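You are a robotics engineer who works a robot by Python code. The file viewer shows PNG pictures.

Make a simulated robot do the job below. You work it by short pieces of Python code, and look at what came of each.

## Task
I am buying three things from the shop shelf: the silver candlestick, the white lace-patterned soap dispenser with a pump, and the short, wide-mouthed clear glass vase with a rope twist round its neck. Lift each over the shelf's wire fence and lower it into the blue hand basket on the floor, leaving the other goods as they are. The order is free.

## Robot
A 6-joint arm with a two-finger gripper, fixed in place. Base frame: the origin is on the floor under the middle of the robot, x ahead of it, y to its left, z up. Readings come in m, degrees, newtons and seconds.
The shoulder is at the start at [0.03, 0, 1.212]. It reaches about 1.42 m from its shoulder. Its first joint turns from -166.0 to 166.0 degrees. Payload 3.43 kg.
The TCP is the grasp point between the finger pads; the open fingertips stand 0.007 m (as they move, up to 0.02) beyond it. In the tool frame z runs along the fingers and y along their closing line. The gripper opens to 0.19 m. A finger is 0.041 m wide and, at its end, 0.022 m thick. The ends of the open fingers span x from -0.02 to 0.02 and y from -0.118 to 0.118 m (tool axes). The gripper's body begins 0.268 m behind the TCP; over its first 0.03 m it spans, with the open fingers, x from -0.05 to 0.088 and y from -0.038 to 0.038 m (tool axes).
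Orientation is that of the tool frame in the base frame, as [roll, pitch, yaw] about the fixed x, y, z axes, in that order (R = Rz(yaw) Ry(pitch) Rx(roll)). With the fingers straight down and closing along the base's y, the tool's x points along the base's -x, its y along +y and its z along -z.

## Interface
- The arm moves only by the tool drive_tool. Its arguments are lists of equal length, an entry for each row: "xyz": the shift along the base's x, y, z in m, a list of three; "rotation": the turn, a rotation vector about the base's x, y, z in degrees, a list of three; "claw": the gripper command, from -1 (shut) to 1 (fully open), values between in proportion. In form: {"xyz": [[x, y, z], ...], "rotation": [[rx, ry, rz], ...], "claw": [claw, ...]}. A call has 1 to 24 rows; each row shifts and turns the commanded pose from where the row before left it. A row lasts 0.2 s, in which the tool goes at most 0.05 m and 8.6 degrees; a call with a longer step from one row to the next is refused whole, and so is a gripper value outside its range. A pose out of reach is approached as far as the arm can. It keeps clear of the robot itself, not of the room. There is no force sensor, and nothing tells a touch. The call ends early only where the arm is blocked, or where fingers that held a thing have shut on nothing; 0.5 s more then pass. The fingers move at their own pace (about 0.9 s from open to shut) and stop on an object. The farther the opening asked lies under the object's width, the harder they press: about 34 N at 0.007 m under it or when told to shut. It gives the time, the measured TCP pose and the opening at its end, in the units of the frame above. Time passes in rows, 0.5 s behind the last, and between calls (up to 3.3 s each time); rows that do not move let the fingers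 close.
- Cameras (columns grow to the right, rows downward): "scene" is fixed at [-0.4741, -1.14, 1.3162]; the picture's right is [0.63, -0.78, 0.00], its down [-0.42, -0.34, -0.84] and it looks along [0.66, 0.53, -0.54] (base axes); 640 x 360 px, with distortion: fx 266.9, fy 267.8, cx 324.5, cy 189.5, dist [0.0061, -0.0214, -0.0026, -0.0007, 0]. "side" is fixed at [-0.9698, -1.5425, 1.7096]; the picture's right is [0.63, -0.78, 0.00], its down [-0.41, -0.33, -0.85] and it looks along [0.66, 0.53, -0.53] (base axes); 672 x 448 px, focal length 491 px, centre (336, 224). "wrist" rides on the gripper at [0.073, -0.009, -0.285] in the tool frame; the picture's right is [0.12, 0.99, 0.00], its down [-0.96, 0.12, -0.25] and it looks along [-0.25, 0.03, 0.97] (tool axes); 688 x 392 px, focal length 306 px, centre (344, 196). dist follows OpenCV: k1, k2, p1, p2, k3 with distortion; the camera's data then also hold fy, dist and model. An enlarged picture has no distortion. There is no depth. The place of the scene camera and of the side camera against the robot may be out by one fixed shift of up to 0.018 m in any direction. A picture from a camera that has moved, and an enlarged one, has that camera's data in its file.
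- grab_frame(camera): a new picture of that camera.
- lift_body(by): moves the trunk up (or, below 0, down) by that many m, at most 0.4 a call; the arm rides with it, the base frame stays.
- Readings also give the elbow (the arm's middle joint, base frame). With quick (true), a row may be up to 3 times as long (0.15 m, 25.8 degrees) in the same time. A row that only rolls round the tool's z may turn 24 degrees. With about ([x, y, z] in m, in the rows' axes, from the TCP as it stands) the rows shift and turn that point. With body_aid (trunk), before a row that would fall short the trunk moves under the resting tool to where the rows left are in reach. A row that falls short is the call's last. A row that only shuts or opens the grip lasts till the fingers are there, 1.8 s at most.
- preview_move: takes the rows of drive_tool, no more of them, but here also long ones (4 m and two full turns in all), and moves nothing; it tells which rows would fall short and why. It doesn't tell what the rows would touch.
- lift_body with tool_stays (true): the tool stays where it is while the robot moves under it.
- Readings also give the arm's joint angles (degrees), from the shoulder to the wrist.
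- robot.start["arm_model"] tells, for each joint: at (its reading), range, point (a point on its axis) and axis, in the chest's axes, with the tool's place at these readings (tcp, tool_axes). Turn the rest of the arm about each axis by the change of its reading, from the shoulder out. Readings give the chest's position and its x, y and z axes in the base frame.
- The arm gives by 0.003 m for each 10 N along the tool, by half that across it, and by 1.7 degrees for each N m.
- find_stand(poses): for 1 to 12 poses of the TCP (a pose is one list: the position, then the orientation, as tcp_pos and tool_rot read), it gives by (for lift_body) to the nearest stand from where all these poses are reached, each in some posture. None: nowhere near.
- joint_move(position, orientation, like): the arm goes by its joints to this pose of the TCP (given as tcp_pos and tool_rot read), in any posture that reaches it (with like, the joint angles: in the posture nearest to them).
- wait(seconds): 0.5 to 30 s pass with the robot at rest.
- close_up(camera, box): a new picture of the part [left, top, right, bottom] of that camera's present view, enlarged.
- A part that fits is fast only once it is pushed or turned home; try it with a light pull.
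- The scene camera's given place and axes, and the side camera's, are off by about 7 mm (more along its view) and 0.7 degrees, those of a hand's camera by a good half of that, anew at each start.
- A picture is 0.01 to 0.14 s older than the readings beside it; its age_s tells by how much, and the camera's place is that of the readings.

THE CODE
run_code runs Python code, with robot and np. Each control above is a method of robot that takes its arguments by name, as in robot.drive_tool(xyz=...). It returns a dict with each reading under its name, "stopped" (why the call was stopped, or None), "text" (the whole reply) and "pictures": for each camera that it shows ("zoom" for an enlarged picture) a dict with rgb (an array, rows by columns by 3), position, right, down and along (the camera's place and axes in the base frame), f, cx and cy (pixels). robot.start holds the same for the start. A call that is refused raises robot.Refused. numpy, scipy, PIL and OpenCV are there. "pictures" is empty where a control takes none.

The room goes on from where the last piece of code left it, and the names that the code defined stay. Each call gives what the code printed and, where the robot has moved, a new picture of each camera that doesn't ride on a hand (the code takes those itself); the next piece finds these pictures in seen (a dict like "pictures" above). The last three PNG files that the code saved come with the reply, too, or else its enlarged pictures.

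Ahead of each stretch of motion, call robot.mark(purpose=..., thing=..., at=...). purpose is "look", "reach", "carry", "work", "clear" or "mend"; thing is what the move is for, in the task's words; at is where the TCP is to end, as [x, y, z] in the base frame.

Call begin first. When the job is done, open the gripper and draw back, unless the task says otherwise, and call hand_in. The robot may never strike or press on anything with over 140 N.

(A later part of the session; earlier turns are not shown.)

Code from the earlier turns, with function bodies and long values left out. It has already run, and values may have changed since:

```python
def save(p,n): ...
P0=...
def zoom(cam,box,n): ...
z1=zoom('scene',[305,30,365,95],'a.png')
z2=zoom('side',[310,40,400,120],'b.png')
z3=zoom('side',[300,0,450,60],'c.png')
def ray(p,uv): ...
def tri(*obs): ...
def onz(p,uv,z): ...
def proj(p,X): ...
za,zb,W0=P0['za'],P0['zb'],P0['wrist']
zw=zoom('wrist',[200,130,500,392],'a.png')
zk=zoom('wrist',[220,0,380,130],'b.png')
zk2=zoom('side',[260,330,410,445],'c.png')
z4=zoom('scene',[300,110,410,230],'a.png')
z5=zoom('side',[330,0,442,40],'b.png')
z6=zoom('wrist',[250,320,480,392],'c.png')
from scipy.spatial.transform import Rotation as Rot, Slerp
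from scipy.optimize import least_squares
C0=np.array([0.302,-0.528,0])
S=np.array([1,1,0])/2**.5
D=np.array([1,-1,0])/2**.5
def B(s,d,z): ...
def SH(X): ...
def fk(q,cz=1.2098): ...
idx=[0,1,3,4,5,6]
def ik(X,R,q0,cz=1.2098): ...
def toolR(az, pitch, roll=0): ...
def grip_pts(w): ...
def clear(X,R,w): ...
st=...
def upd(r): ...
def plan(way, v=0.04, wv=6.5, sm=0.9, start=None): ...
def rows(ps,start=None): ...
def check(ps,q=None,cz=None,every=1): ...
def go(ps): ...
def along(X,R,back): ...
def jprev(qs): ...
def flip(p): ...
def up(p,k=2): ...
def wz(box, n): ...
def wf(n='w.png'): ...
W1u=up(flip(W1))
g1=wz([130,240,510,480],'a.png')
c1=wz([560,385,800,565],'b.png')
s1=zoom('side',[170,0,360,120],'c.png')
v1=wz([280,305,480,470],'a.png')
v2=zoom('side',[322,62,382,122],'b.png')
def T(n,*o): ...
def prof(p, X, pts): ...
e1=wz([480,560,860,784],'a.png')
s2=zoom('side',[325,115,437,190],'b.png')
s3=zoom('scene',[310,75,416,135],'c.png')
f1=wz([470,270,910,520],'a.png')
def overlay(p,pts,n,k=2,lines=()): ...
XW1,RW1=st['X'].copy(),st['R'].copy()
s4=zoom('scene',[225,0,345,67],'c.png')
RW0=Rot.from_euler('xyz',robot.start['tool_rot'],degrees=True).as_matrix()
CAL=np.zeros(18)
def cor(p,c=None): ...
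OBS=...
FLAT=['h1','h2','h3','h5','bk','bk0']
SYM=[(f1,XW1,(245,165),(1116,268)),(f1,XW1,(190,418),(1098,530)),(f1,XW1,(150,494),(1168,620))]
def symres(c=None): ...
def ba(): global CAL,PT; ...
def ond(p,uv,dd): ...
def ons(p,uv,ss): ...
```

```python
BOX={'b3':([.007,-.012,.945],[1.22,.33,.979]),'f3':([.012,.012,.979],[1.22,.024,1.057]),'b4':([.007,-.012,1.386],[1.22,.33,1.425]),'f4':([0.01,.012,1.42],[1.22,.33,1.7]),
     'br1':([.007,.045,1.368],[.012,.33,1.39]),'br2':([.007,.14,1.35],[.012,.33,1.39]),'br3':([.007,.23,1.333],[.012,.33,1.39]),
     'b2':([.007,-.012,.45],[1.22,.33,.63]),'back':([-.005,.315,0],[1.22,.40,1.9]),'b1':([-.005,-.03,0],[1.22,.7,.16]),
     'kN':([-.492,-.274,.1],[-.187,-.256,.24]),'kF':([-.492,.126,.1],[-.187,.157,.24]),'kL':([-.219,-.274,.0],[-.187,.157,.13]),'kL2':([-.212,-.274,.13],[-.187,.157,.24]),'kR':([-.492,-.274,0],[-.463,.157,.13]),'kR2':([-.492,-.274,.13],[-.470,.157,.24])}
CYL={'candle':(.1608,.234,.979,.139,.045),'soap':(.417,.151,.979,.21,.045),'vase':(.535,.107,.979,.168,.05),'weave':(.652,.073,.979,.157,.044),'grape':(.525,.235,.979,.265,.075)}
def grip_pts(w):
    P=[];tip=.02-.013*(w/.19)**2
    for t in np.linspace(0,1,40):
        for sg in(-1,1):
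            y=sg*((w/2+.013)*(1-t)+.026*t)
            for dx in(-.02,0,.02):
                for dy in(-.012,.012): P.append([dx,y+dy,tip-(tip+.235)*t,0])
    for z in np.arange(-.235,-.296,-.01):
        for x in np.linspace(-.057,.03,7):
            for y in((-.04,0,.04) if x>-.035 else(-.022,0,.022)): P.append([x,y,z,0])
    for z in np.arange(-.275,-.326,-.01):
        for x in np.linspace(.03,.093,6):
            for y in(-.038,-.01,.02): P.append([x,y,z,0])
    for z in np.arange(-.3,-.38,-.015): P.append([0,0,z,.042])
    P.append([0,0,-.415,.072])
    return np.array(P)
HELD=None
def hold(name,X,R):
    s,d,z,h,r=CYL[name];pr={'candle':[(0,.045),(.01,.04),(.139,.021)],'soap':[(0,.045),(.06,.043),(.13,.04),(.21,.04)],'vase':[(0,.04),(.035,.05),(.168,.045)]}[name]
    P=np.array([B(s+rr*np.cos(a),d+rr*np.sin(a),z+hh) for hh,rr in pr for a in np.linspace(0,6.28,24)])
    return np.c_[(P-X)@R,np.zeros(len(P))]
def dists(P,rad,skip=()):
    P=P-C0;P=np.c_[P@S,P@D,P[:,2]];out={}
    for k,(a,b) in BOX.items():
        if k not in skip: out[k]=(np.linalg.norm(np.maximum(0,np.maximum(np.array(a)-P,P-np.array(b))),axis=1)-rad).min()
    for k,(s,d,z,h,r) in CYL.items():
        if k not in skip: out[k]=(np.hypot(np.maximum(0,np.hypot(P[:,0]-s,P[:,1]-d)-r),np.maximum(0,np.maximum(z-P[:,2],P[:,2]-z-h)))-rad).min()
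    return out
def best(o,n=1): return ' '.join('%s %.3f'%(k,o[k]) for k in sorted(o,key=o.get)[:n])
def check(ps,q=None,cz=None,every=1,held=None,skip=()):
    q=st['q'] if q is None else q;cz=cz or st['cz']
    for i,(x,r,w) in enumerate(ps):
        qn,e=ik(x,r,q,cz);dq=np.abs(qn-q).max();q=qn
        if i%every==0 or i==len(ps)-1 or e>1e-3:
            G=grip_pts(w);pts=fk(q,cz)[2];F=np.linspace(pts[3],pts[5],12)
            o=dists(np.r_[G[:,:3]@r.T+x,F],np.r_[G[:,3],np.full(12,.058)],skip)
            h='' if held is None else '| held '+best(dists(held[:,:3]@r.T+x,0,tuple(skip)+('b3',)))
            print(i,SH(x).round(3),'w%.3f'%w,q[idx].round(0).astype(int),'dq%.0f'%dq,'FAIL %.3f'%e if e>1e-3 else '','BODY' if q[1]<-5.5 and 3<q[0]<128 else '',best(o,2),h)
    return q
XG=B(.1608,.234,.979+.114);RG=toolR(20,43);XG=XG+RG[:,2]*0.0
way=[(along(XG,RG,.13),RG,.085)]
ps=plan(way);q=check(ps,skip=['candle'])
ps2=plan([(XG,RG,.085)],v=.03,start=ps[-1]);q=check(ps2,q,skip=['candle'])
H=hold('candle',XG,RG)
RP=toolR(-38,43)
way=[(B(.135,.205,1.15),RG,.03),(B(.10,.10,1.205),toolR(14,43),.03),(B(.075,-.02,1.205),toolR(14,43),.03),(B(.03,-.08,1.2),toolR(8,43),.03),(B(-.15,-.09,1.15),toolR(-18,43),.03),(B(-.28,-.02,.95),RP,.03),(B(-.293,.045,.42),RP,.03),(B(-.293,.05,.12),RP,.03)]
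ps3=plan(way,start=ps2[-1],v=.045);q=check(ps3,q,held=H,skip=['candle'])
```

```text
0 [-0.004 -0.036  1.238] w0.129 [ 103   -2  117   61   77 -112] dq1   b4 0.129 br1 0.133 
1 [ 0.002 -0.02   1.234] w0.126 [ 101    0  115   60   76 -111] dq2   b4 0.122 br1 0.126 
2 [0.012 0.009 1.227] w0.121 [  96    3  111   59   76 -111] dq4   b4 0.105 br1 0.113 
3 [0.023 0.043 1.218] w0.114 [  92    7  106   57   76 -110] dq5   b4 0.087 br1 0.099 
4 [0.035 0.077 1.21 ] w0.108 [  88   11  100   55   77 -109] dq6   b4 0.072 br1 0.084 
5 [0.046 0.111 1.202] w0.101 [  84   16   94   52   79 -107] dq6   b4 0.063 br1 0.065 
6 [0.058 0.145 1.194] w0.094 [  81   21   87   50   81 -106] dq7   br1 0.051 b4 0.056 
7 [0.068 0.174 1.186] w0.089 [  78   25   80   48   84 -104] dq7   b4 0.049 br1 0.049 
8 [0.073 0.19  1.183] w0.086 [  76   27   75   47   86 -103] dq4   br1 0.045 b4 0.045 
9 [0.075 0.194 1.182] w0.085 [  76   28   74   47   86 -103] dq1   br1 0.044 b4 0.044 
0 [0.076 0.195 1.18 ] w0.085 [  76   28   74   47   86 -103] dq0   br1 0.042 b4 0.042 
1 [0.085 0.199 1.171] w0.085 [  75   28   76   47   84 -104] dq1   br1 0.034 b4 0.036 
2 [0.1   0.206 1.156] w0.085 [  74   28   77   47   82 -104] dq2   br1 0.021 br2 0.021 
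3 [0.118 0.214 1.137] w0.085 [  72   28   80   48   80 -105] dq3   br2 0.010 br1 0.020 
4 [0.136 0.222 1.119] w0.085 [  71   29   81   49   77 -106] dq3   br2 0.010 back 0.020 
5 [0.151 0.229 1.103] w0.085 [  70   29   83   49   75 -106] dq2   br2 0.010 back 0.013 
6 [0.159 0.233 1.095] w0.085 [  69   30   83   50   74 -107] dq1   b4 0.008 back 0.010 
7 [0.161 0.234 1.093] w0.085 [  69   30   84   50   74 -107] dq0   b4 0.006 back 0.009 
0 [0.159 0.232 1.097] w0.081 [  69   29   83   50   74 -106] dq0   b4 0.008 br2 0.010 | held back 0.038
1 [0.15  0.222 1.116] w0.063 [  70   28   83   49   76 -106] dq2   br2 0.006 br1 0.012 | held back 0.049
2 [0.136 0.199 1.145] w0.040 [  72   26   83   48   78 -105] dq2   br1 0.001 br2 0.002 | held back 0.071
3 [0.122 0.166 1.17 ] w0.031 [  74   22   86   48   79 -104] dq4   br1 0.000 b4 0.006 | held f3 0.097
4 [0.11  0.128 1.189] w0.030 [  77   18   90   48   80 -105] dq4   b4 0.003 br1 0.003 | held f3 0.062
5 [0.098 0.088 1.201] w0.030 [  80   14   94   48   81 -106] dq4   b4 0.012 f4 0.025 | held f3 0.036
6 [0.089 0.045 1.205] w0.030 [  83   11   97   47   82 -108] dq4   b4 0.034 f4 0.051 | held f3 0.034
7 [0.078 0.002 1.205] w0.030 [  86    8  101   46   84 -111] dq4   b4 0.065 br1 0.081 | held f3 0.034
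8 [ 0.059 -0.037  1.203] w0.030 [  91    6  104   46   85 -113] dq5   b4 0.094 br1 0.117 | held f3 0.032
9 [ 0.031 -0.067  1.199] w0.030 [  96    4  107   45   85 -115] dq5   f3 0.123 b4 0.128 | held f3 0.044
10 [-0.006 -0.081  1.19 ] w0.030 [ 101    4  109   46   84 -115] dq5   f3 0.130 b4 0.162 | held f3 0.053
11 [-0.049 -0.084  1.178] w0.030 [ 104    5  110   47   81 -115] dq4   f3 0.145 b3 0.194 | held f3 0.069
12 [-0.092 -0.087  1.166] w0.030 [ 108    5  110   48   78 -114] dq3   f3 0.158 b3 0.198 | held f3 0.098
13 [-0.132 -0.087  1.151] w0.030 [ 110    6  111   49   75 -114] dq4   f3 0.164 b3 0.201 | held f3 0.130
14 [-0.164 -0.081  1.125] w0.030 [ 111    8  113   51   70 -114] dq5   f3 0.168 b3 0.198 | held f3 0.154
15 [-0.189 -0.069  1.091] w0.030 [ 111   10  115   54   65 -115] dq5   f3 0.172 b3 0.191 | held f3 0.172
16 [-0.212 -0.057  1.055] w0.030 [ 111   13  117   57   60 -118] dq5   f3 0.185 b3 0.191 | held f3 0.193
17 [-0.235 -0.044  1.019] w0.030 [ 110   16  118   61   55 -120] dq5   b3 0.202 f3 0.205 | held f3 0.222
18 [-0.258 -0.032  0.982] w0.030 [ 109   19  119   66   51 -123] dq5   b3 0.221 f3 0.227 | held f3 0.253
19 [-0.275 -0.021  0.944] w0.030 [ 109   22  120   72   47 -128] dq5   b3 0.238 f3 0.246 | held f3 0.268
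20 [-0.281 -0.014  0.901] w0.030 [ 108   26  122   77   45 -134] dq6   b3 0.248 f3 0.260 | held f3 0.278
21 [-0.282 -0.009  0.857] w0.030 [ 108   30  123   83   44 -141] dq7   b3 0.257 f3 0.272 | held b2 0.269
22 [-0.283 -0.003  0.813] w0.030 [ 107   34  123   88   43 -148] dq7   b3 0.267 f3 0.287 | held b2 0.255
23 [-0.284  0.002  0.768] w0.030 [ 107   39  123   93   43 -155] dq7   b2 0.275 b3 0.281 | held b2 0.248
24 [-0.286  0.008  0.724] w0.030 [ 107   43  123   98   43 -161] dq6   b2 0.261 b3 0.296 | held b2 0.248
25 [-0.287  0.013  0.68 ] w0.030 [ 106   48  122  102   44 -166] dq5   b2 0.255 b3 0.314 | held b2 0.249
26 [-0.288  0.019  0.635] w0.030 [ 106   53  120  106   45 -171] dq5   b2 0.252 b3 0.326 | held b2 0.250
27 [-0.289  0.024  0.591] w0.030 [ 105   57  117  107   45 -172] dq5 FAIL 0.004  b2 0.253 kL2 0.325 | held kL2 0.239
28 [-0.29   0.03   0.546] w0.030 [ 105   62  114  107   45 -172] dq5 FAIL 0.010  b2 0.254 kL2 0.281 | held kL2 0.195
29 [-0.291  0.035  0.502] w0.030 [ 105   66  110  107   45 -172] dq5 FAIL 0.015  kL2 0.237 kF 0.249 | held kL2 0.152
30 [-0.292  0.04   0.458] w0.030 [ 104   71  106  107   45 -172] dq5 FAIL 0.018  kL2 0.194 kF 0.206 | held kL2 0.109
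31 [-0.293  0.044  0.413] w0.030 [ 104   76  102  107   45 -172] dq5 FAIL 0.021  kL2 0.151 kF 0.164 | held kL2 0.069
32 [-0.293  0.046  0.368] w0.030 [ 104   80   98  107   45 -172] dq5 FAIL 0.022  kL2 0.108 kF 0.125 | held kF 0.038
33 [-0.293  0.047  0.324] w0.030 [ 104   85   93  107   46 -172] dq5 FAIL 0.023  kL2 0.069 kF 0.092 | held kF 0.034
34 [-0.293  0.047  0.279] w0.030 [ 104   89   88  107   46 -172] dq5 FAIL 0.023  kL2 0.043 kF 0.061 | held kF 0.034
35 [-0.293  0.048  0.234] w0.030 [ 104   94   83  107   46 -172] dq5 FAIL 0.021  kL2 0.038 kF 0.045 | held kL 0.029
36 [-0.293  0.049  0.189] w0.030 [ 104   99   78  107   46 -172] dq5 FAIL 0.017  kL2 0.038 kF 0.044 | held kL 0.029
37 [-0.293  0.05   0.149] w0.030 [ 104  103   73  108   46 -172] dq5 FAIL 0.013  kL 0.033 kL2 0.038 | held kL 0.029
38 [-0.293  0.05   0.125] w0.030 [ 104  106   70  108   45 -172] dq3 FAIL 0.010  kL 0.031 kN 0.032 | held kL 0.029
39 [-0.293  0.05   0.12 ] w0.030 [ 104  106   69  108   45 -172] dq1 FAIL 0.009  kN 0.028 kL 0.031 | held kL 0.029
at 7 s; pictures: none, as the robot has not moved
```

```python
def ev(x,r,w,q,skip=(),cz=None):
    cz=cz or st['cz'];q,e=ik(x,r,q,cz);G=grip_pts(w);pts=fk(q,cz)[2];F=np.linspace(pts[3],pts[5],12)
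    o=dists(np.r_[G[:,:3]@r.T+x,F],np.r_[G[:,3],np.full(12,.058)],skip);return q,e,o
for az in(-45,-35,-25,-14,0,15,30,40):
    print(az,[(th,best(ev(XG,toolR(az,th),.08,[70,20,0,90,50,60,-100],['candle'])[2])) for th in(33,36,39,42)])
for az in(-45,-35,-30,-25,-20):
  for th in(36,39,42,46,52):
    q,e,o=ev(B(-.29,.052,.12),toolR(az,th),.06,[104,106,0,69,100,45,-160],['candle']);q2,e2,_=ev(B(-.29,.052,.33),toolR(az,th),.06,q,['candle'])
    print(az,th,q.round(0),round(e,3),q2[6].round(0),round(e2,3),best(o,3))
```

```text
-45 [(33, 'b4 0.050'), (36, 'b4 0.030'), (39, 'b4 0.011'), (42, 'b4 -0.008')]
-35 [(33, 'back 0.044'), (36, 'b4 0.026'), (39, 'b4 0.006'), (42, 'b4 -0.012')]
-25 [(33, 'b4 0.033'), (36, 'b4 0.013'), (39, 'b4 -0.007'), (42, 'b4 -0.026')]
-14 [(33, 'b4 0.017'), (36, 'b4 -0.005'), (39, 'b4 -0.026'), (42, 'b4 -0.048')]
0 [(33, 'back 0.017'), (36, 'back 0.017'), (39, 'b4 0.006'), (42, 'b4 -0.007')]
15 [(33, 'back 0.012'), (36, 'back 0.012'), (39, 'back 0.012'), (42, 'b4 0.011')]
30 [(33, 'back 0.012'), (36, 'back 0.011'), (39, 'back 0.011'), (42, 'b4 0.009')]
40 [(33, 'back 0.014'), (36, 'back 0.014'), (39, 'b4 0.007'), (42, 'b4 -0.001')]
-45 36 [ 105.  111.    0.   66.  113.   53. -172.] 0.025 -172.0 0.044 kN 0.000 kL 0.016 kL2 0.023
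-45 39 [ 104.  109.    0.   69.  114.   50. -172.] 0.025 -172.0 0.04 kN 0.008 kL 0.016 kL2 0.024
-45 42 [ 103.  107.    0.   71.  115.   47. -172.] 0.023 -172.0 0.037 kL 0.016 kL2 0.024 kN 0.024
-45 46 [ 101.  104.    0.   73.  117.   42. -172.] 0.021 -172.0 0.031 kL 0.016 kL2 0.024 kN 0.045
-45 52 [  98.  101.    0.   76.  120.   36. -172.] 0.015 -172.0 0.021 kL 0.016 kL2 0.024 kF 0.047
-35 36 [ 107.  111.    0.   63.  103.   52. -172.] 0.004 -172.0 0.024 kN 0.000 kL 0.012 kL2 0.020
-35 39 [ 106.  109.    0.   65.  104.   49. -172.] 0.004 -172.0 0.021 kN 0.008 kL 0.012 kL2 0.020
-35 42 [ 104.  107.    0.   68.  105.   46. -172.] 0.004 -172.0 0.019 kL 0.012 kL2 0.021 kN 0.025
-35 46 [ 102.  105.    0.   70.  106.   42. -172.] 0.003 -172.0 0.014 kL 0.012 kL2 0.021 kF 0.037
-35 52 [ 100.  102.    0.   73.  109.   36. -172.] 0.0 -172.0 0.007 kL 0.012 kL2 0.021 kF 0.038
-30 36 [ 107.  111.    0.   59.   96.   52. -168.] 0.0 -172.0 0.013 kN 0.000 kL 0.011 kL2 0.019
-30 39 [ 106.  109.    0.   62.   97.   49. -169.] 0.0 -172.0 0.011 kL 0.011 kN 0.011 kL2 0.019
-30 42 [ 105.  107.    0.   64.   98.   46. -169.] 0.0 -172.0 0.009 kL 0.011 kL2 0.019 kN 0.027
-30 46 [ 103.  105.    0.   67.   99.   42. -169.] 0.0 -172.0 0.006 kL 0.011 kL2 0.020 kF 0.033
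-30 52 [ 100.  102.    0.   70.   99.   36. -167.] 0.0 -172.0 0.0 kL 0.011 kL2 0.021 kF 0.033
-25 36 [ 108.  113.    0.   53.   87.   53. -162.] 0.0 -172.0 0.002 kN 0.003 kL 0.010 kL2 0.018
-25 39 [ 107.  110.    0.   56.   87.   50. -163.] 0.0 -172.0 0.001 kL 0.010 kN 0.015 kL2 0.018
-25 42 [ 105.  108.    0.   59.   88.   47. -163.] 0.0 -172.0 0.0 kL 0.010 kL2 0.019 kF 0.030
-25 46 [ 104.  106.    0.   62.   89.   43. -163.] 0.0 -170.0 0.0 kL 0.010 kL2 0.019 kF 0.029
-25 52 [ 101.  103.    0.   66.   89.   37. -161.] 0.0 -167.0 0.0 kL 0.010 kL2 0.020 kF 0.030
-20 36 [ 108.  115.    0.   46.   78.   56. -156.] 0.0 -168.0 0.0 kL 0.010 kR2 0.011 kN 0.012
-20 39 [ 107.  112.    0.   50.   79.   52. -157.] 0.0 -167.0 0.0 kL 0.010 kL2 0.018 kR2 0.018
-20 42 [ 106.  110.    0.   53.   79.   49. -157.] 0.0 -167.0 0.0 kL 0.010 kL2 0.018 kF 0.026
-20 46 [ 104.  107.    0.   57.   80.   45. -157.] 0.0 -165.0 0.0 kL 0.010 kL2 0.019 kF 0.026
-20 52 [ 101.  104.    0.   61.   80.   38. -156.] 0.0 -162.0 0.0 kL 0.010 kL2 0.020 kF 0.026
at 7 s; pictures: none, as the robot has not moved
```

```python
RG=toolR(-42,36);XG=B(.1608,.234,.979+.114)
ps=plan([(B(.10,.07,1.2),toolR(-25,35),.1),(along(XG,RG,.085),RG,.08)]);q=check(ps,skip=['candle'])
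print(robot.preview_move(**rows(ps))['text'])
ps2=plan([(XG,RG,.08)],v=.03,start=ps[-1]);q=check(ps2,q,skip=['candle'])
H=hold('candle',XG,RG)
RP=toolR(-21,38.5)
way=[(B(.16,.222,1.125),RG,.03),(B(.145,.14,1.205),toolR(-32,35),.03),(B(.115,.01,1.21),toolR(-11,36),.03),(B(.05,-.07,1.205),toolR(-7,36),.03),(B(-.15,-.08,1.15),toolR(-18,36),.03),(B(-.29,-.0,.9),RP,.03),(B(-.297,.045,.42),RP,.03),(B(-.297,.05,.12),RP,.03)]
ps3=plan(way,start=(XG,RG,.03),v=.045);q=check(ps3,q,held=H,skip=['candle'])
```

```text
0 [-0.002 -0.036  1.237] w0.129 [ 103   -2  118   61   76 -111] dq1   b4 0.128 br1 0.133 
1 [ 0.012 -0.022  1.232] w0.125 [ 100   -3  119   62   72 -110] dq4   b4 0.119 br1 0.126 
2 [0.036 0.004 1.223] w0.118 [  94   -5  122   64   65 -106] dq7   b4 0.103 br1 0.114 
3 [0.063 0.031 1.214] w0.111 [  87   -6  124   66   57 -102] dq8  BODY b4 0.089 br1 0.103 
4 [0.088 0.059 1.203] w0.103 [ 80  -7 125  67  47 -98] dq9  BODY b4 0.071 br1 0.094 
5 [0.11  0.088 1.188] w0.096 [ 72  -7 127  70  37 -94] dq11  BODY b4 0.049 f4 0.086 
6 [0.129 0.118 1.171] w0.090 [ 64  -6 128  74  25 -91] dq12  BODY b4 0.038 f4 0.080 
7 [0.146 0.146 1.155] w0.084 [ 56  -4 128  79  14 -89] dq11   b4 0.036 f4 0.078 
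8 [0.155 0.162 1.145] w0.081 [ 52  -3 128  84   9 -90] dq6   b4 0.035 f4 0.077 
9 [0.157 0.165 1.143] w0.080 [ 51  -2 128  86   7 -91] dq2   b4 0.035 f4 0.076 
would fall short: row 4, 5, 6, 7, 8, 9, 10 (row 4: the arm would meet the robot's body; short by 0.035 m and 3.0 degrees; another posture of the arm reaches the last pose; with body_aid the robot looks for a place from which the rows are in reach)
0 [0.157 0.168 1.141] w0.080 [ 51  -2 128  88   7 -93] dq2   b4 0.035 f4 0.076 
1 [0.158 0.179 1.133] w0.080 [  51    0  127   97    7 -102] dq9   b4 0.036 f4 0.077 
2 [0.159 0.2   1.118] w0.080 [  50    3  127  113    7 -118] dq16   b4 0.049 f4 0.084 
3 [0.16  0.22  1.103] w0.080 [  50    5  126  126    8 -130] dq13   b4 0.038 back 0.066 
4 [0.161 0.231 1.095] w0.080 [  50    7  125  131    8 -136] dq6   b4 0.031 back 0.054 
5 [0.161 0.234 1.093] w0.080 [  50    7  125  132    8 -137] dq1   b4 0.030 back 0.052 
0 [0.161 0.232 1.098] w0.030 [  50    7  125  129    8 -134] dq4   b4 0.029 back 0.053 | held back 0.038
1 [0.159 0.221 1.117] w0.030 [  51    5  124  109    8 -114] dq20   b4 0.033 back 0.064 | held back 0.049
2 [0.155 0.197 1.148] w0.030 [ 53   1 124  83  12 -91] dq26   b4 0.020 f4 0.057 | held back 0.072
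3 [0.15  0.166 1.178] w0.030 [ 58  -3 124  71  19 -84] dq11   b4 0.007 f4 0.047 | held f3 0.099
4 [0.143 0.132 1.199] w0.030 [ 63  -6 124  68  29 -85] dq10  BODY b4 0.007 f4 0.049 | held f3 0.070
5 [0.134 0.094 1.207] w0.030 [ 71  -7 124  66  40 -91] dq11  BODY b4 0.035 f4 0.067 | held f3 0.044
6 [0.125 0.055 1.208] w0.030 [ 78  -7 123  64  51 -97] dq11  BODY b4 0.064 f4 0.093 | held f3 0.037
7 [0.112 0.016 1.209] w0.030 [  85   -6  123   62   61 -103] dq10  BODY b4 0.084 br1 0.110 | held f3 0.038
8 [ 0.09  -0.02   1.208] w0.030 [  91   -6  122   59   68 -108] dq8  BODY b4 0.105 f3 0.123 | held f3 0.037
9 [ 0.061 -0.05   1.205] w0.030 [  97   -4  121   57   74 -112] dq6   f3 0.125 b4 0.129 | held f3 0.038
10 [ 0.026 -0.068  1.198] w0.030 [ 102   -3  120   56   77 -115] dq5   f3 0.126 b4 0.153 | held f3 0.044
11 [-0.016 -0.073  1.187] w0.030 [ 106    0  119   56   77 -117] dq4   f3 0.131 b4 0.178 | held f3 0.048
12 [-0.058 -0.075  1.175] w0.030 [ 109    3  118   56   77 -118] dq3   f3 0.140 b3 0.188 | held f3 0.067
13 [-0.101 -0.077  1.163] w0.030 [ 111    5  116   56   76 -119] dq3   f3 0.152 b3 0.190 | held f3 0.099
14 [-0.139 -0.076  1.146] w0.030 [ 113    8  115   56   75 -120] dq3   f3 0.161 b3 0.193 | held f3 0.130
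15 [-0.167 -0.069  1.118] w0.030 [ 113   12  114   57   73 -123] dq3   f3 0.164 b3 0.190 | held f3 0.152
16 [-0.188 -0.058  1.081] w0.030 [ 113   16  114   58   70 -125] dq4   f3 0.167 b3 0.184 | held f3 0.169
17 [-0.209 -0.046  1.044] w0.030 [ 112   19  113   59   68 -128] dq4   f3 0.180 b3 0.184 | held f3 0.192
18 [-0.23  -0.034  1.007] w0.030 [ 112   23  112   61   66 -130] dq4   b3 0.192 f3 0.198 | held f3 0.221
19 [-0.251 -0.022  0.97 ] w0.030 [ 112   27  111   62   64 -132] dq4   b3 0.210 f3 0.217 | held f3 0.244
20 [-0.271 -0.011  0.932] w0.030 [ 111   31  110   63   62 -134] dq4   b3 0.230 f3 0.240 | held f3 0.264
21 [-0.285 -0.001  0.893] w0.030 [ 111   35  109   65   60 -137] dq4   b3 0.249 f3 0.263 | held f3 0.283
22 [-0.291  0.005  0.85 ] w0.030 [ 111   39  108   67   58 -141] dq4   b3 0.266 f3 0.284 | held b2 0.276
23 [-0.291  0.009  0.806] w0.030 [ 110   43  109   70   57 -145] dq4   b3 0.285 b2 0.300 | held b2 0.263
24 [-0.292  0.013  0.762] w0.030 [ 110   46  108   72   55 -149] dq4   b2 0.281 b3 0.306 | held b2 0.257
25 [-0.293  0.017  0.718] w0.030 [ 110   50  108   75   54 -153] dq4   b2 0.268 b3 0.328 | held b2 0.257
26 [-0.293  0.021  0.674] w0.030 [ 109   55  107   77   53 -156] dq4   b2 0.257 b3 0.352 | held b2 0.258
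27 [-0.294  0.025  0.63 ] w0.030 [ 109   59  105   79   53 -159] dq4   b2 0.253 kL2 0.365 | held b2 0.258
28 [-0.295  0.029  0.586] w0.030 [ 109   63  103   81   52 -162] dq4   b2 0.254 kL2 0.321 | held kL2 0.234
29 [-0.295  0.034  0.542] w0.030 [ 109   67  100   83   52 -164] dq4   b2 0.254 kL2 0.278 | held kL2 0.191
30 [-0.296  0.038  0.498] w0.030 [ 108   71   97   84   52 -166] dq4   kL2 0.234 kF 0.240 | held kL2 0.149
31 [-0.296  0.042  0.454] w0.030 [ 108   76   94   85   52 -167] dq4   kL2 0.191 kF 0.197 | held kL2 0.107
32 [-0.297  0.045  0.409] w0.030 [ 108   80   90   86   52 -168] dq4   kL2 0.149 kF 0.155 | held kF 0.068
33 [-0.297  0.046  0.365] w0.030 [ 108   85   86   86   52 -168] dq4   kL2 0.108 kF 0.115 | held kF 0.041
34 [-0.297  0.047  0.321] w0.030 [ 108   89   81   86   52 -168] dq5   kL2 0.071 kF 0.080 | held kF 0.039
35 [-0.297  0.047  0.277] w0.030 [ 108   94   76   85   52 -167] dq5   kL2 0.048 kF 0.054 | held kF 0.038
36 [-0.297  0.048  0.232] w0.030 [ 108   98   70   84   52 -165] dq6   kF 0.036 kL2 0.037 | held kL 0.035
37 [-0.297  0.049  0.188] w0.030 [ 107  103   63   83   52 -163] dq7   kF 0.035 kL2 0.037 | held kL 0.035
38 [-0.297  0.05   0.148] w0.030 [ 107  108   55   81   52 -160] dq8   kR2 0.027 kF 0.035 | held kL 0.035
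39 [-0.297  0.05   0.125] w0.030 [ 107  112   50   79   53 -157] dq5   kR2 0.017 kN 0.019 | held kL 0.035
40 [-0.297  0.05   0.12 ] w0.030 [ 107  112   49   79   53 -157] dq1   kR2 0.015 kN 0.016 | held kL 0.035
at 7 s; pictures: scene, side
```

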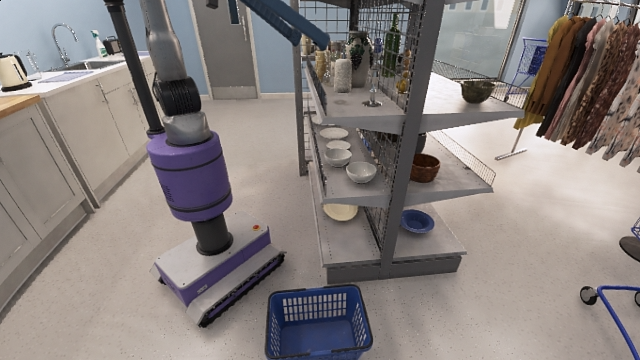

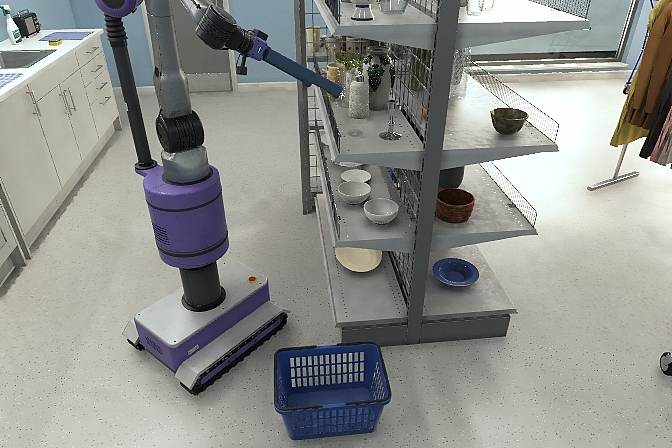

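```python
print([SH(onz(cor(c1),uv,.979)) for uv in[(437,292),(1055,540),(1272,625)]])
BOX['back']=([-.005,.322,0],[1.22,.40,1.9])
RG=toolR(15,36.5);XG=B(.1608,.234,.979+.114)
ps=plan([(B(.04,.12,1.185),toolR(8,35),.085),(along(XG,RG,.085),RG,.07)]);q=check(ps,skip=['candle'])
print(robot.preview_move(**rows(ps))['text'])
ps2=plan([(XG,RG,.07)],v=.03,start=ps[-1]);q=check(ps2,q,skip=['candle'])
H=hold('candle',XG,RG)
RP=toolR(-21,38.5)
way=[(B(.145,.225,1.125),RG,.03),(B(.105,.13,1.205),toolR(17,35.5),.03),(B(.085,-.01,1.21),toolR(12,36),.03),(B(.03,-.075,1.205),toolR(3,36),.03),(B(-.15,-.08,1.15),toolR(-15,36),.03),(B(-.29,-.0,.9),RP,.03)]
ps3=plan(way,start=(XG,RG,.03),v=.045);q=check(ps3,q,held=H,skip=['candle'])
```

```text
[array([0.3367, 0.3416, 0.979 ]), array([0.1118, 0.3402, 0.979 ]), array([0.0473, 0.3407, 0.979 ])]
0 [-0.004 -0.035  1.237] w0.129 [ 103   -2  117   61   77 -112] dq1   b4 0.129 br1 0.133 
1 [ 0.002 -0.016  1.231] w0.123 [ 100    1  115   60   76 -112] dq3   b4 0.122 br1 0.127 
2 [0.011 0.017 1.219] w0.114 [  96    5  111   60   76 -113] dq4   b4 0.108 br1 0.117 
3 [0.021 0.054 1.207] w0.104 [  92   10  107   59   77 -113] dq5   b4 0.097 br1 0.109 
4 [0.032 0.09  1.195] w0.094 [  88   14  101   58   78 -112] dq5   b4 0.086 br1 0.096 
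5 [0.047 0.124 1.182] w0.085 [  85   18   96   57   78 -112] dq5   b4 0.078 br1 0.082 
6 [0.067 0.154 1.167] w0.079 [  82   22   93   56   78 -111] dq3   br1 0.061 b4 0.069 
7 [0.087 0.181 1.153] w0.074 [  79   24   90   56   78 -111] dq3   br1 0.051 b4 0.063 
8 [0.099 0.196 1.145] w0.071 [  77   26   88   55   77 -110] dq2   br1 0.048 br2 0.051 
9 [0.102 0.2   1.144] w0.070 [  77   26   88   55   77 -110] dq0   br2 0.048 br1 0.048 
every row is in reach
0 [0.104 0.201 1.142] w0.070 [  76   26   88   56   77 -110] dq0   br2 0.047 br1 0.048 
1 [0.114 0.207 1.133] w0.070 [  75   26   89   56   76 -111] dq1   br2 0.043 br1 0.048 
2 [0.131 0.217 1.118] w0.070 [  74   27   90   57   74 -111] dq2   back 0.040 br2 0.043 
3 [0.149 0.227 1.103] w0.070 [  72   28   91   58   71 -112] dq2   back 0.030 b4 0.041 
4 [0.159 0.233 1.095] w0.070 [  71   28   91   58   70 -112] dq1   back 0.024 b4 0.032 
5 [0.161 0.234 1.093] w0.070 [  71   28   91   59   70 -112] dq0   back 0.023 b4 0.030 
0 [0.159 0.233 1.097] w0.030 [  71   28   91   58   70 -112] dq0   b4 0.032 br2 0.041 | held back 0.044
1 [0.15  0.224 1.115] w0.030 [  72   27   90   58   72 -111] dq2   br2 0.034 br1 0.039 | held back 0.053
2 [0.136 0.202 1.143] w0.030 [  74   25   90   56   75 -110] dq3   br2 0.028 br1 0.028 | held back 0.075
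3 [0.122 0.171 1.17 ] w0.030 [  77   23   90   56   79 -110] dq4   br1 0.018 b4 0.032 | held f3 0.103
4 [0.11  0.137 1.193] w0.030 [  79   20   91   55   82 -111] dq3   br1 0.025 b4 0.027 | held f3 0.072
5 [0.101 0.098 1.205] w0.030 [  82   17   95   54   83 -112] dq3   b4 0.033 f4 0.049 | held f3 0.045
6 [0.094 0.056 1.208] w0.030 [  85   13  100   54   84 -114] dq5   b4 0.048 br1 0.063 | held f3 0.036
7 [0.086 0.013 1.209] w0.030 [  89    9  104   53   84 -116] dq5   b4 0.077 br1 0.086 | held f3 0.037
8 [ 0.069 -0.025  1.208] w0.030 [  93    6  108   52   85 -117] dq5   b4 0.099 br1 0.117 | held f3 0.037
9 [ 0.041 -0.056  1.205] w0.030 [  98    4  111   52   85 -119] dq5   f3 0.125 b4 0.129 | held f3 0.041
10 [ 0.006 -0.072  1.197] w0.030 [ 103    4  113   52   85 -120] dq5   f3 0.128 b4 0.158 | held f3 0.047
11 [-0.035 -0.077  1.185] w0.030 [ 106    5  113   53   83 -120] dq3   f3 0.137 b4 0.187 | held f3 0.056
12 [-0.077 -0.078  1.172] w0.030 [ 109    7  113   53   81 -121] dq3   f3 0.150 b3 0.193 | held f3 0.081
13 [-0.118 -0.078  1.158] w0.030 [ 112    9  112   54   79 -121] dq2   f3 0.160 b3 0.195 | held f3 0.113
14 [-0.151 -0.075  1.136] w0.030 [ 113   11  112   55   77 -122] dq3   f3 0.164 b3 0.194 | held f3 0.139
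15 [-0.176 -0.065  1.104] w0.030 [ 113   15  112   56   74 -124] dq3   f3 0.165 b3 0.188 | held f3 0.158
16 [-0.197 -0.053  1.067] w0.030 [ 113   18  112   57   71 -126] dq3   f3 0.172 b3 0.184 | held f3 0.176
17 [-0.217 -0.042  1.03 ] w0.030 [ 112   22  112   59   68 -129] dq4   b3 0.186 f3 0.187 | held f3 0.202
18 [-0.238 -0.03   0.993] w0.030 [ 112   25  111   60   66 -131] dq4   b3 0.198 f3 0.205 | held f3 0.232
19 [-0.259 -0.018  0.956] w0.030 [ 111   29  110   62   63 -133] dq4   b3 0.217 f3 0.224 | held f3 0.251
20 [-0.277 -0.007  0.923] w0.030 [ 111   33  109   63   62 -135] dq3   b3 0.237 f3 0.247 | held f3 0.270
21 [-0.288 -0.001  0.904] w0.030 [ 111   34  108   64   61 -135] dq2   b3 0.250 f3 0.262 | held f3 0.283
22 [-0.29  0.    0.9 ] w0.030 [ 111   35  108   64   60 -136] dq0   b3 0.253 f3 0.265 | held f3 0.286
at 7 s; pictures: scene, side
```

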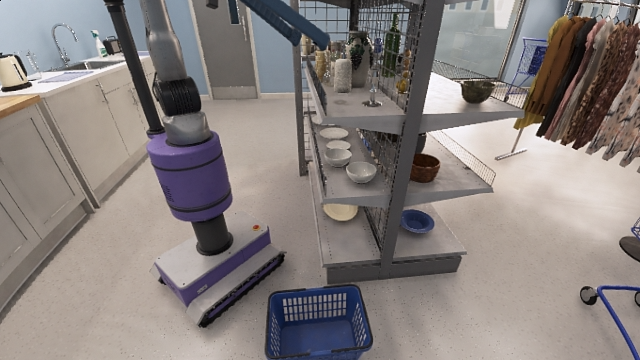

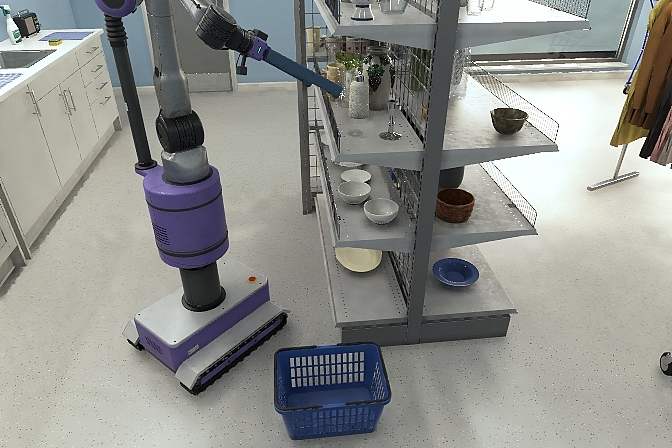

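```python
robot.mark(purpose='reach',thing='silver candlestick',at=XG.tolist())
go(ps)
def tag(p): p['cam']=0;p['Rt']=st['R'].copy();p['Xt']=st['X'].copy();return p
W2=tag(wf('w.png'))
c2=tag(wz([500,330,900,700],'a.png'))
s5=zoom('side',[260,10,440,160],'b.png')
print(proj(cor(c2),PT['ctop']),proj(cor(c2),PT['cbase']))
```

```text
t 9.2 stopped None sdz [0.1018 0.1998 1.1428] az 14.9 pitch 36.8 open 0.0703 q [76.6, 25.9, 0.0, 87.7, 55.3, 77.2, -110.4] cz 1.0292
[662.2209 115.442 ] [618.0496 509.3045]
at 9 s; pictures: scene, side, w.png, a.png, b.png
```

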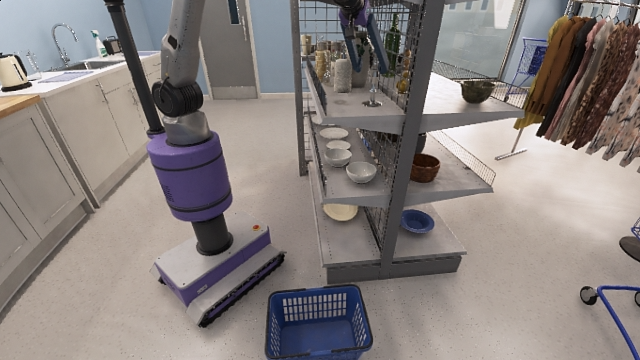

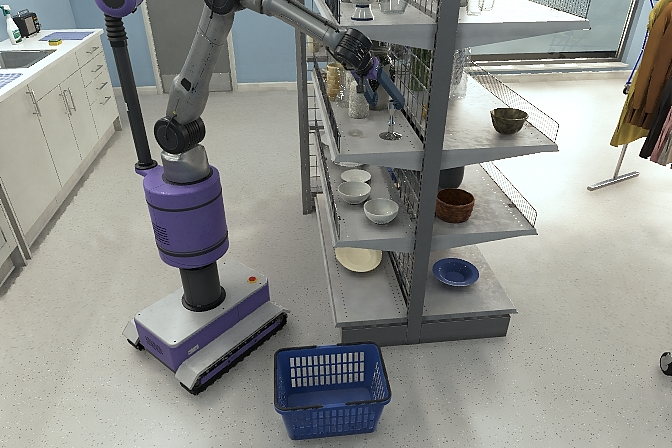

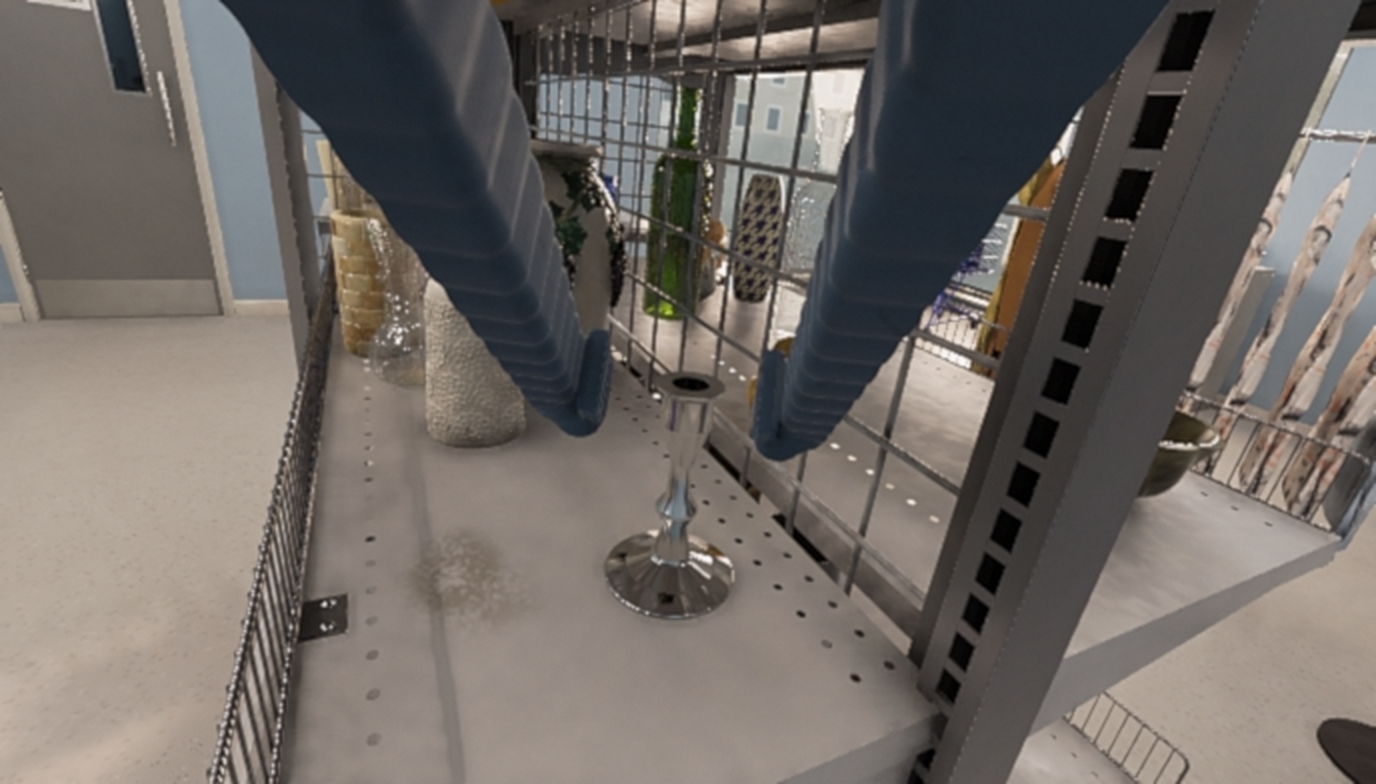

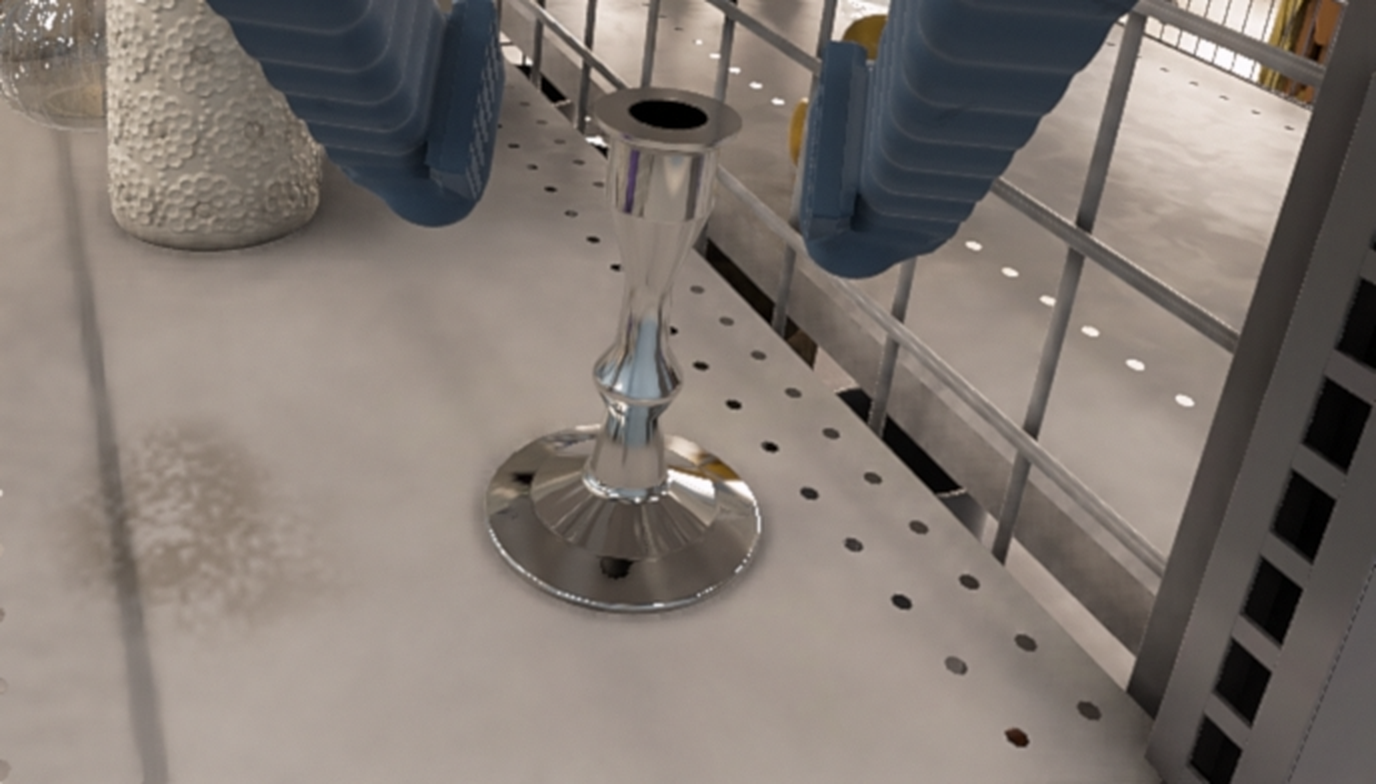

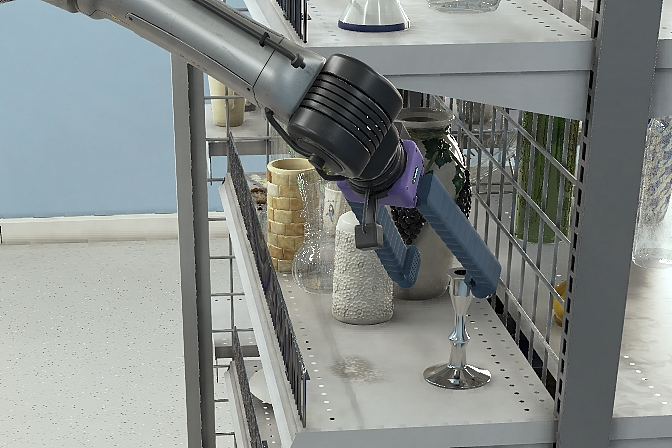

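```python
OBS['ctop'].append((c2,(667,115)));OBS['cbase'].append((c2,(624,511)));OBS['bk0'].append((c2,(1017,738)));OBS['bk'].append((c2,(956,665)))
ba()
cx=SH((PT['ctop']+PT['cbase'])/2)
XG=B(cx[0],cx[1],.979+.114)
robot.mark(purpose='reach',thing='silver candlestick',at=XG.tolist())
ps2=plan([(XG,RG,.065)],v=.03)+[(XG,RG,.065),(XG,RG,0.0)]
go(ps2)
c3=tag(wz([500,280,900,760],'a.png'))
s5=zoom('side',[340,70,440,150],'b.png')
```

```text
cost 15.752038975106824 [ 0.0013  0.0018 -0.0018]
[[ -0.6649  -2.4184   2.2065   0.1259  -0.1382  -0.2133]
 [ -4.1148  -2.7961  -2.4741  -0.1504   0.1419  -0.2553]
 [  2.1077 -13.0469  -8.9673  -0.4636   0.2273  -0.3889]]
cbase [0.1615 0.2363 0.9806] [0.0001, 0.0009, 0.0002, 0.0005, 0.0006]
ctop [0.1609 0.2354 1.1194] [0.0003, 0.0002, 0.0009, 0.0003, 0.0003]
upcorner [ 0.0071 -0.0088  1.3904] [0.0007, 0.0009, 0.0003]
locorner [ 0.0094 -0.005   0.9484] [0.0012, 0.0024, 0.0013, 0.0005]
h1 [0.043  0.0542 0.9797] [0.0006, 0.0001, 0.0007]
h2 [0.0702 0.0539 0.9797] [0.0002, 0.0001, 0.0002]
h3 [0.0966 0.0536 0.9797] [0.0002, 0.0007, 0.0006]
h5 [0.1242 0.0539 0.9797] [0.0001, 0.0006, 0.0007]
bk [0.07   0.301  0.9796] [0.0002, 0.0006, 0.0004, 0.0003]
bk0 [0.043  0.3009 0.9796] [0.0004, 0.0004, 0.0004, 0.0005]
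weave [0.6526 0.0747 1.1362] [0.0004, 0.0003, 0.0006]
k1 [-0.4842 -0.015   0.2329] [0.002, 0.002]
k2 [-0.4862 -0.1005  0.2329] [0.0015, 0.0015]
k3 [-0.1955 -0.0167  0.2328] [0.0002, 0.0002]
k4 [-0.1991 -0.0998  0.233 ] [0.0018, 0.0018]
estop [ 0.2599 -0.3693  0.2471] [0.0011, 0.0016, 0.0006]
t 11.9 stopped None sdz [0.1599 0.2367 1.0927] az 14.9 pitch 36.5 open 0.0379 q [71.0, 28.2, 0.0, 91.0, 58.6, 70.2, -112.4] cz 1.0292
at 12 s; pictures: scene, side, a.png, b.png
```

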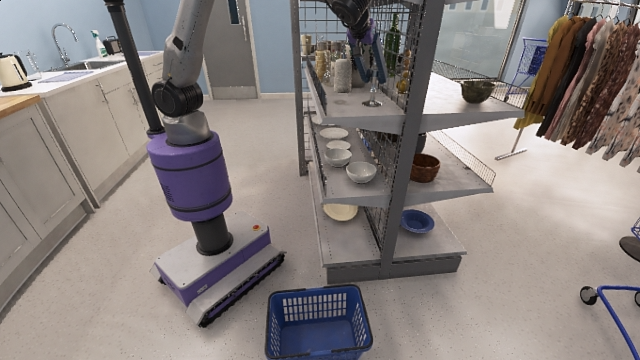

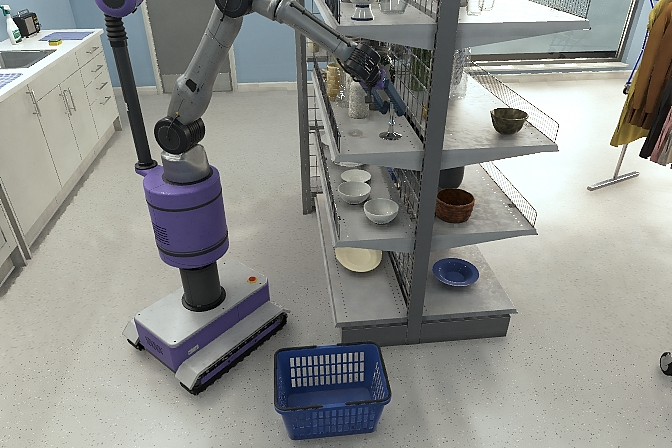

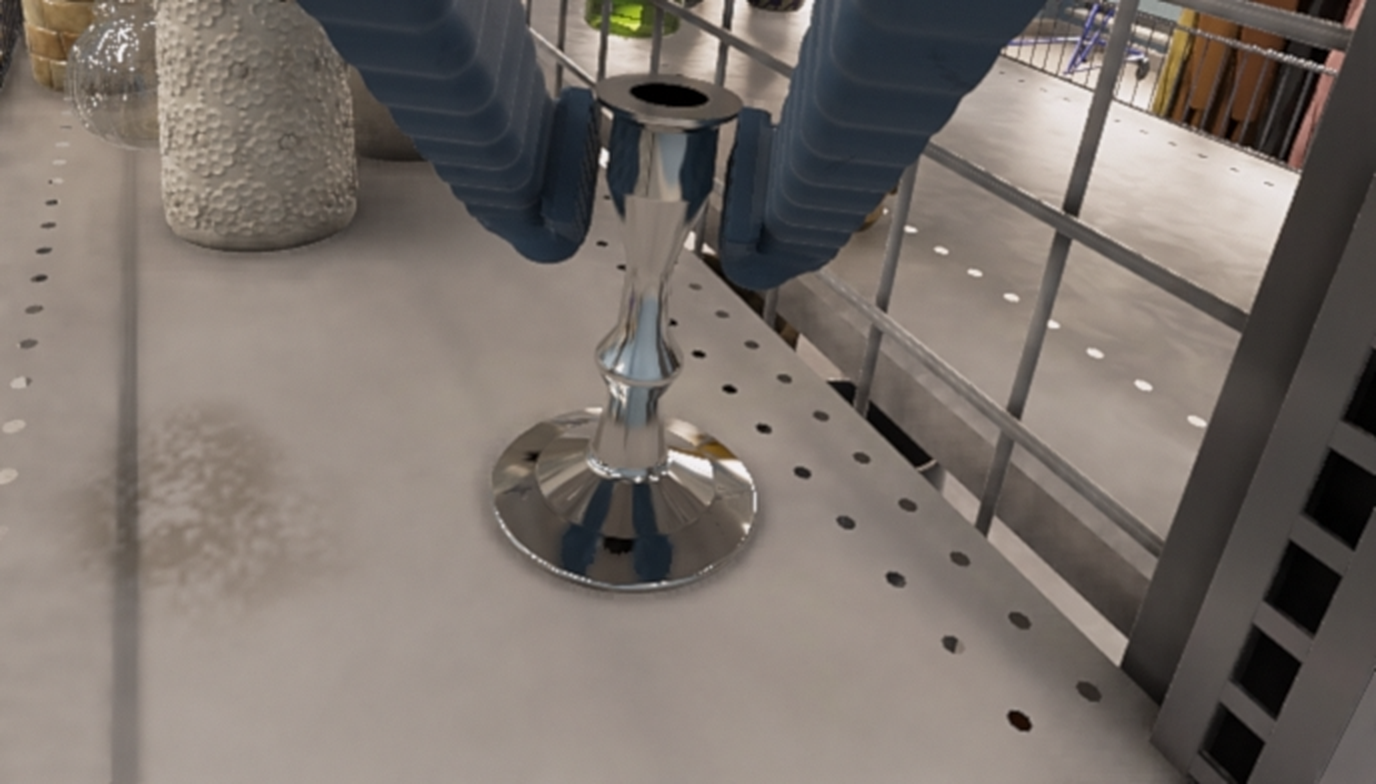

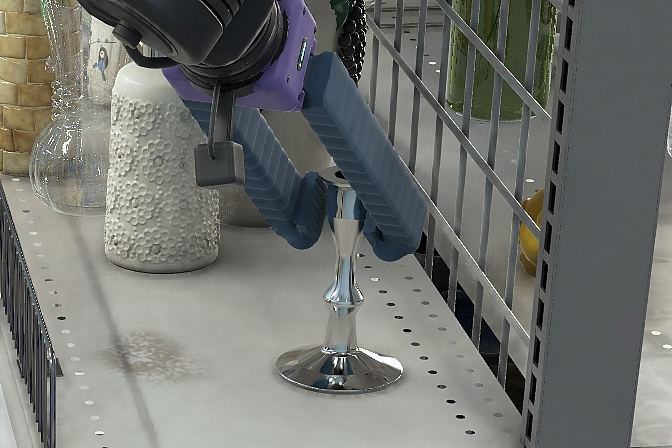

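```python
c4=tag(wz([590,320,800,460],'a.png'))
s6=zoom('side',[372,88,414,116],'b.png')
s7=zoom('scene',[350,58,400,90],'c.png')
for p in(c3,c4):print(proj(cor(p),PT['ctop']),proj(cor(p),PT['cbase']))
print('top in tool',st['R'].T@(PT['ctop']-st['X']))
```

```text
[660.6451  95.8469] [621.0762 489.9088]
[622.2141 104.4141] [ 486.5606 1455.3712]
top in tool [-0.0216  0.0015 -0.0157]
at 12 s; pictures: a.png, b.png, c.png
```

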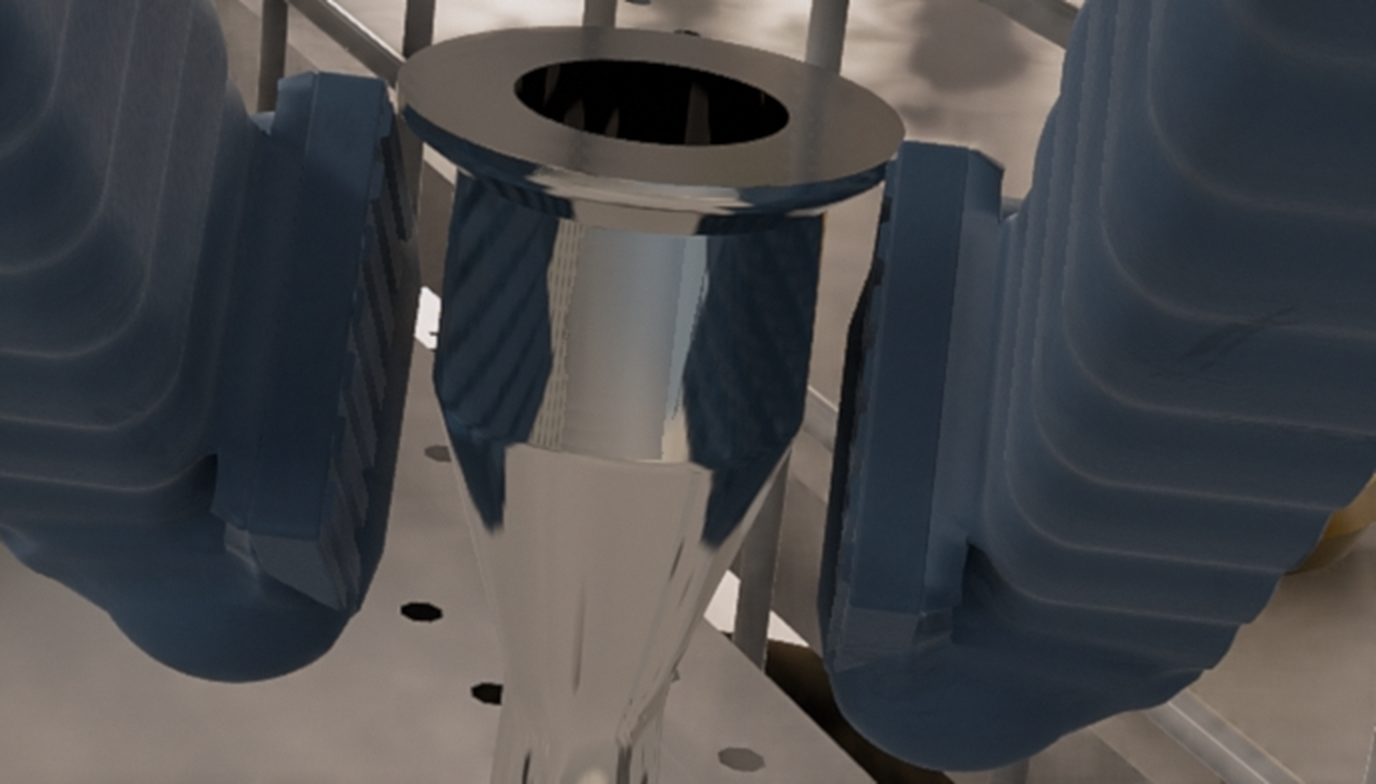

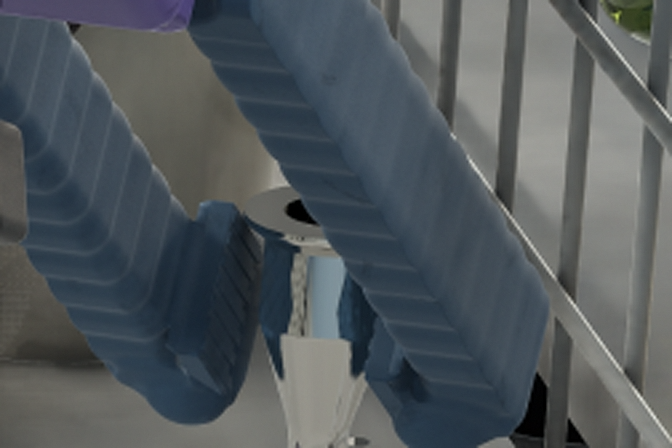

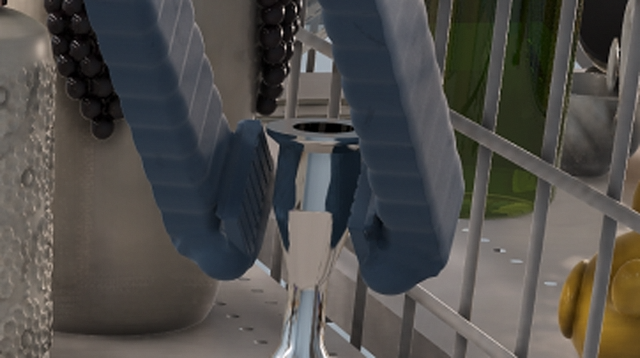

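```python
CYL['candle']=(cx[0],cx[1],.9796,.139,.045)
H=hold('candle',st['X'],st['R']);GZ=st['X'][2]-.9796
XP=B(-.297,.052,GZ+.006)
robot.mark(purpose='carry',thing='silver candlestick',at=XP.tolist())
go(plan([(B(.148,.228,1.118),RG,0.)],v=.03,sm=.6))
c5=tag(wz([500,280,900,760],'a.png'))
```

```text
t 13.1 stopped None sdz [0.148  0.2272 1.1182] az 15.2 pitch 36.5 open 0.0411 q [72.2, 27.1, 0.0, 89.1, 57.2, 72.9, -109.9] cz 1.0292
at 13 s; pictures: scene, side, a.png
```

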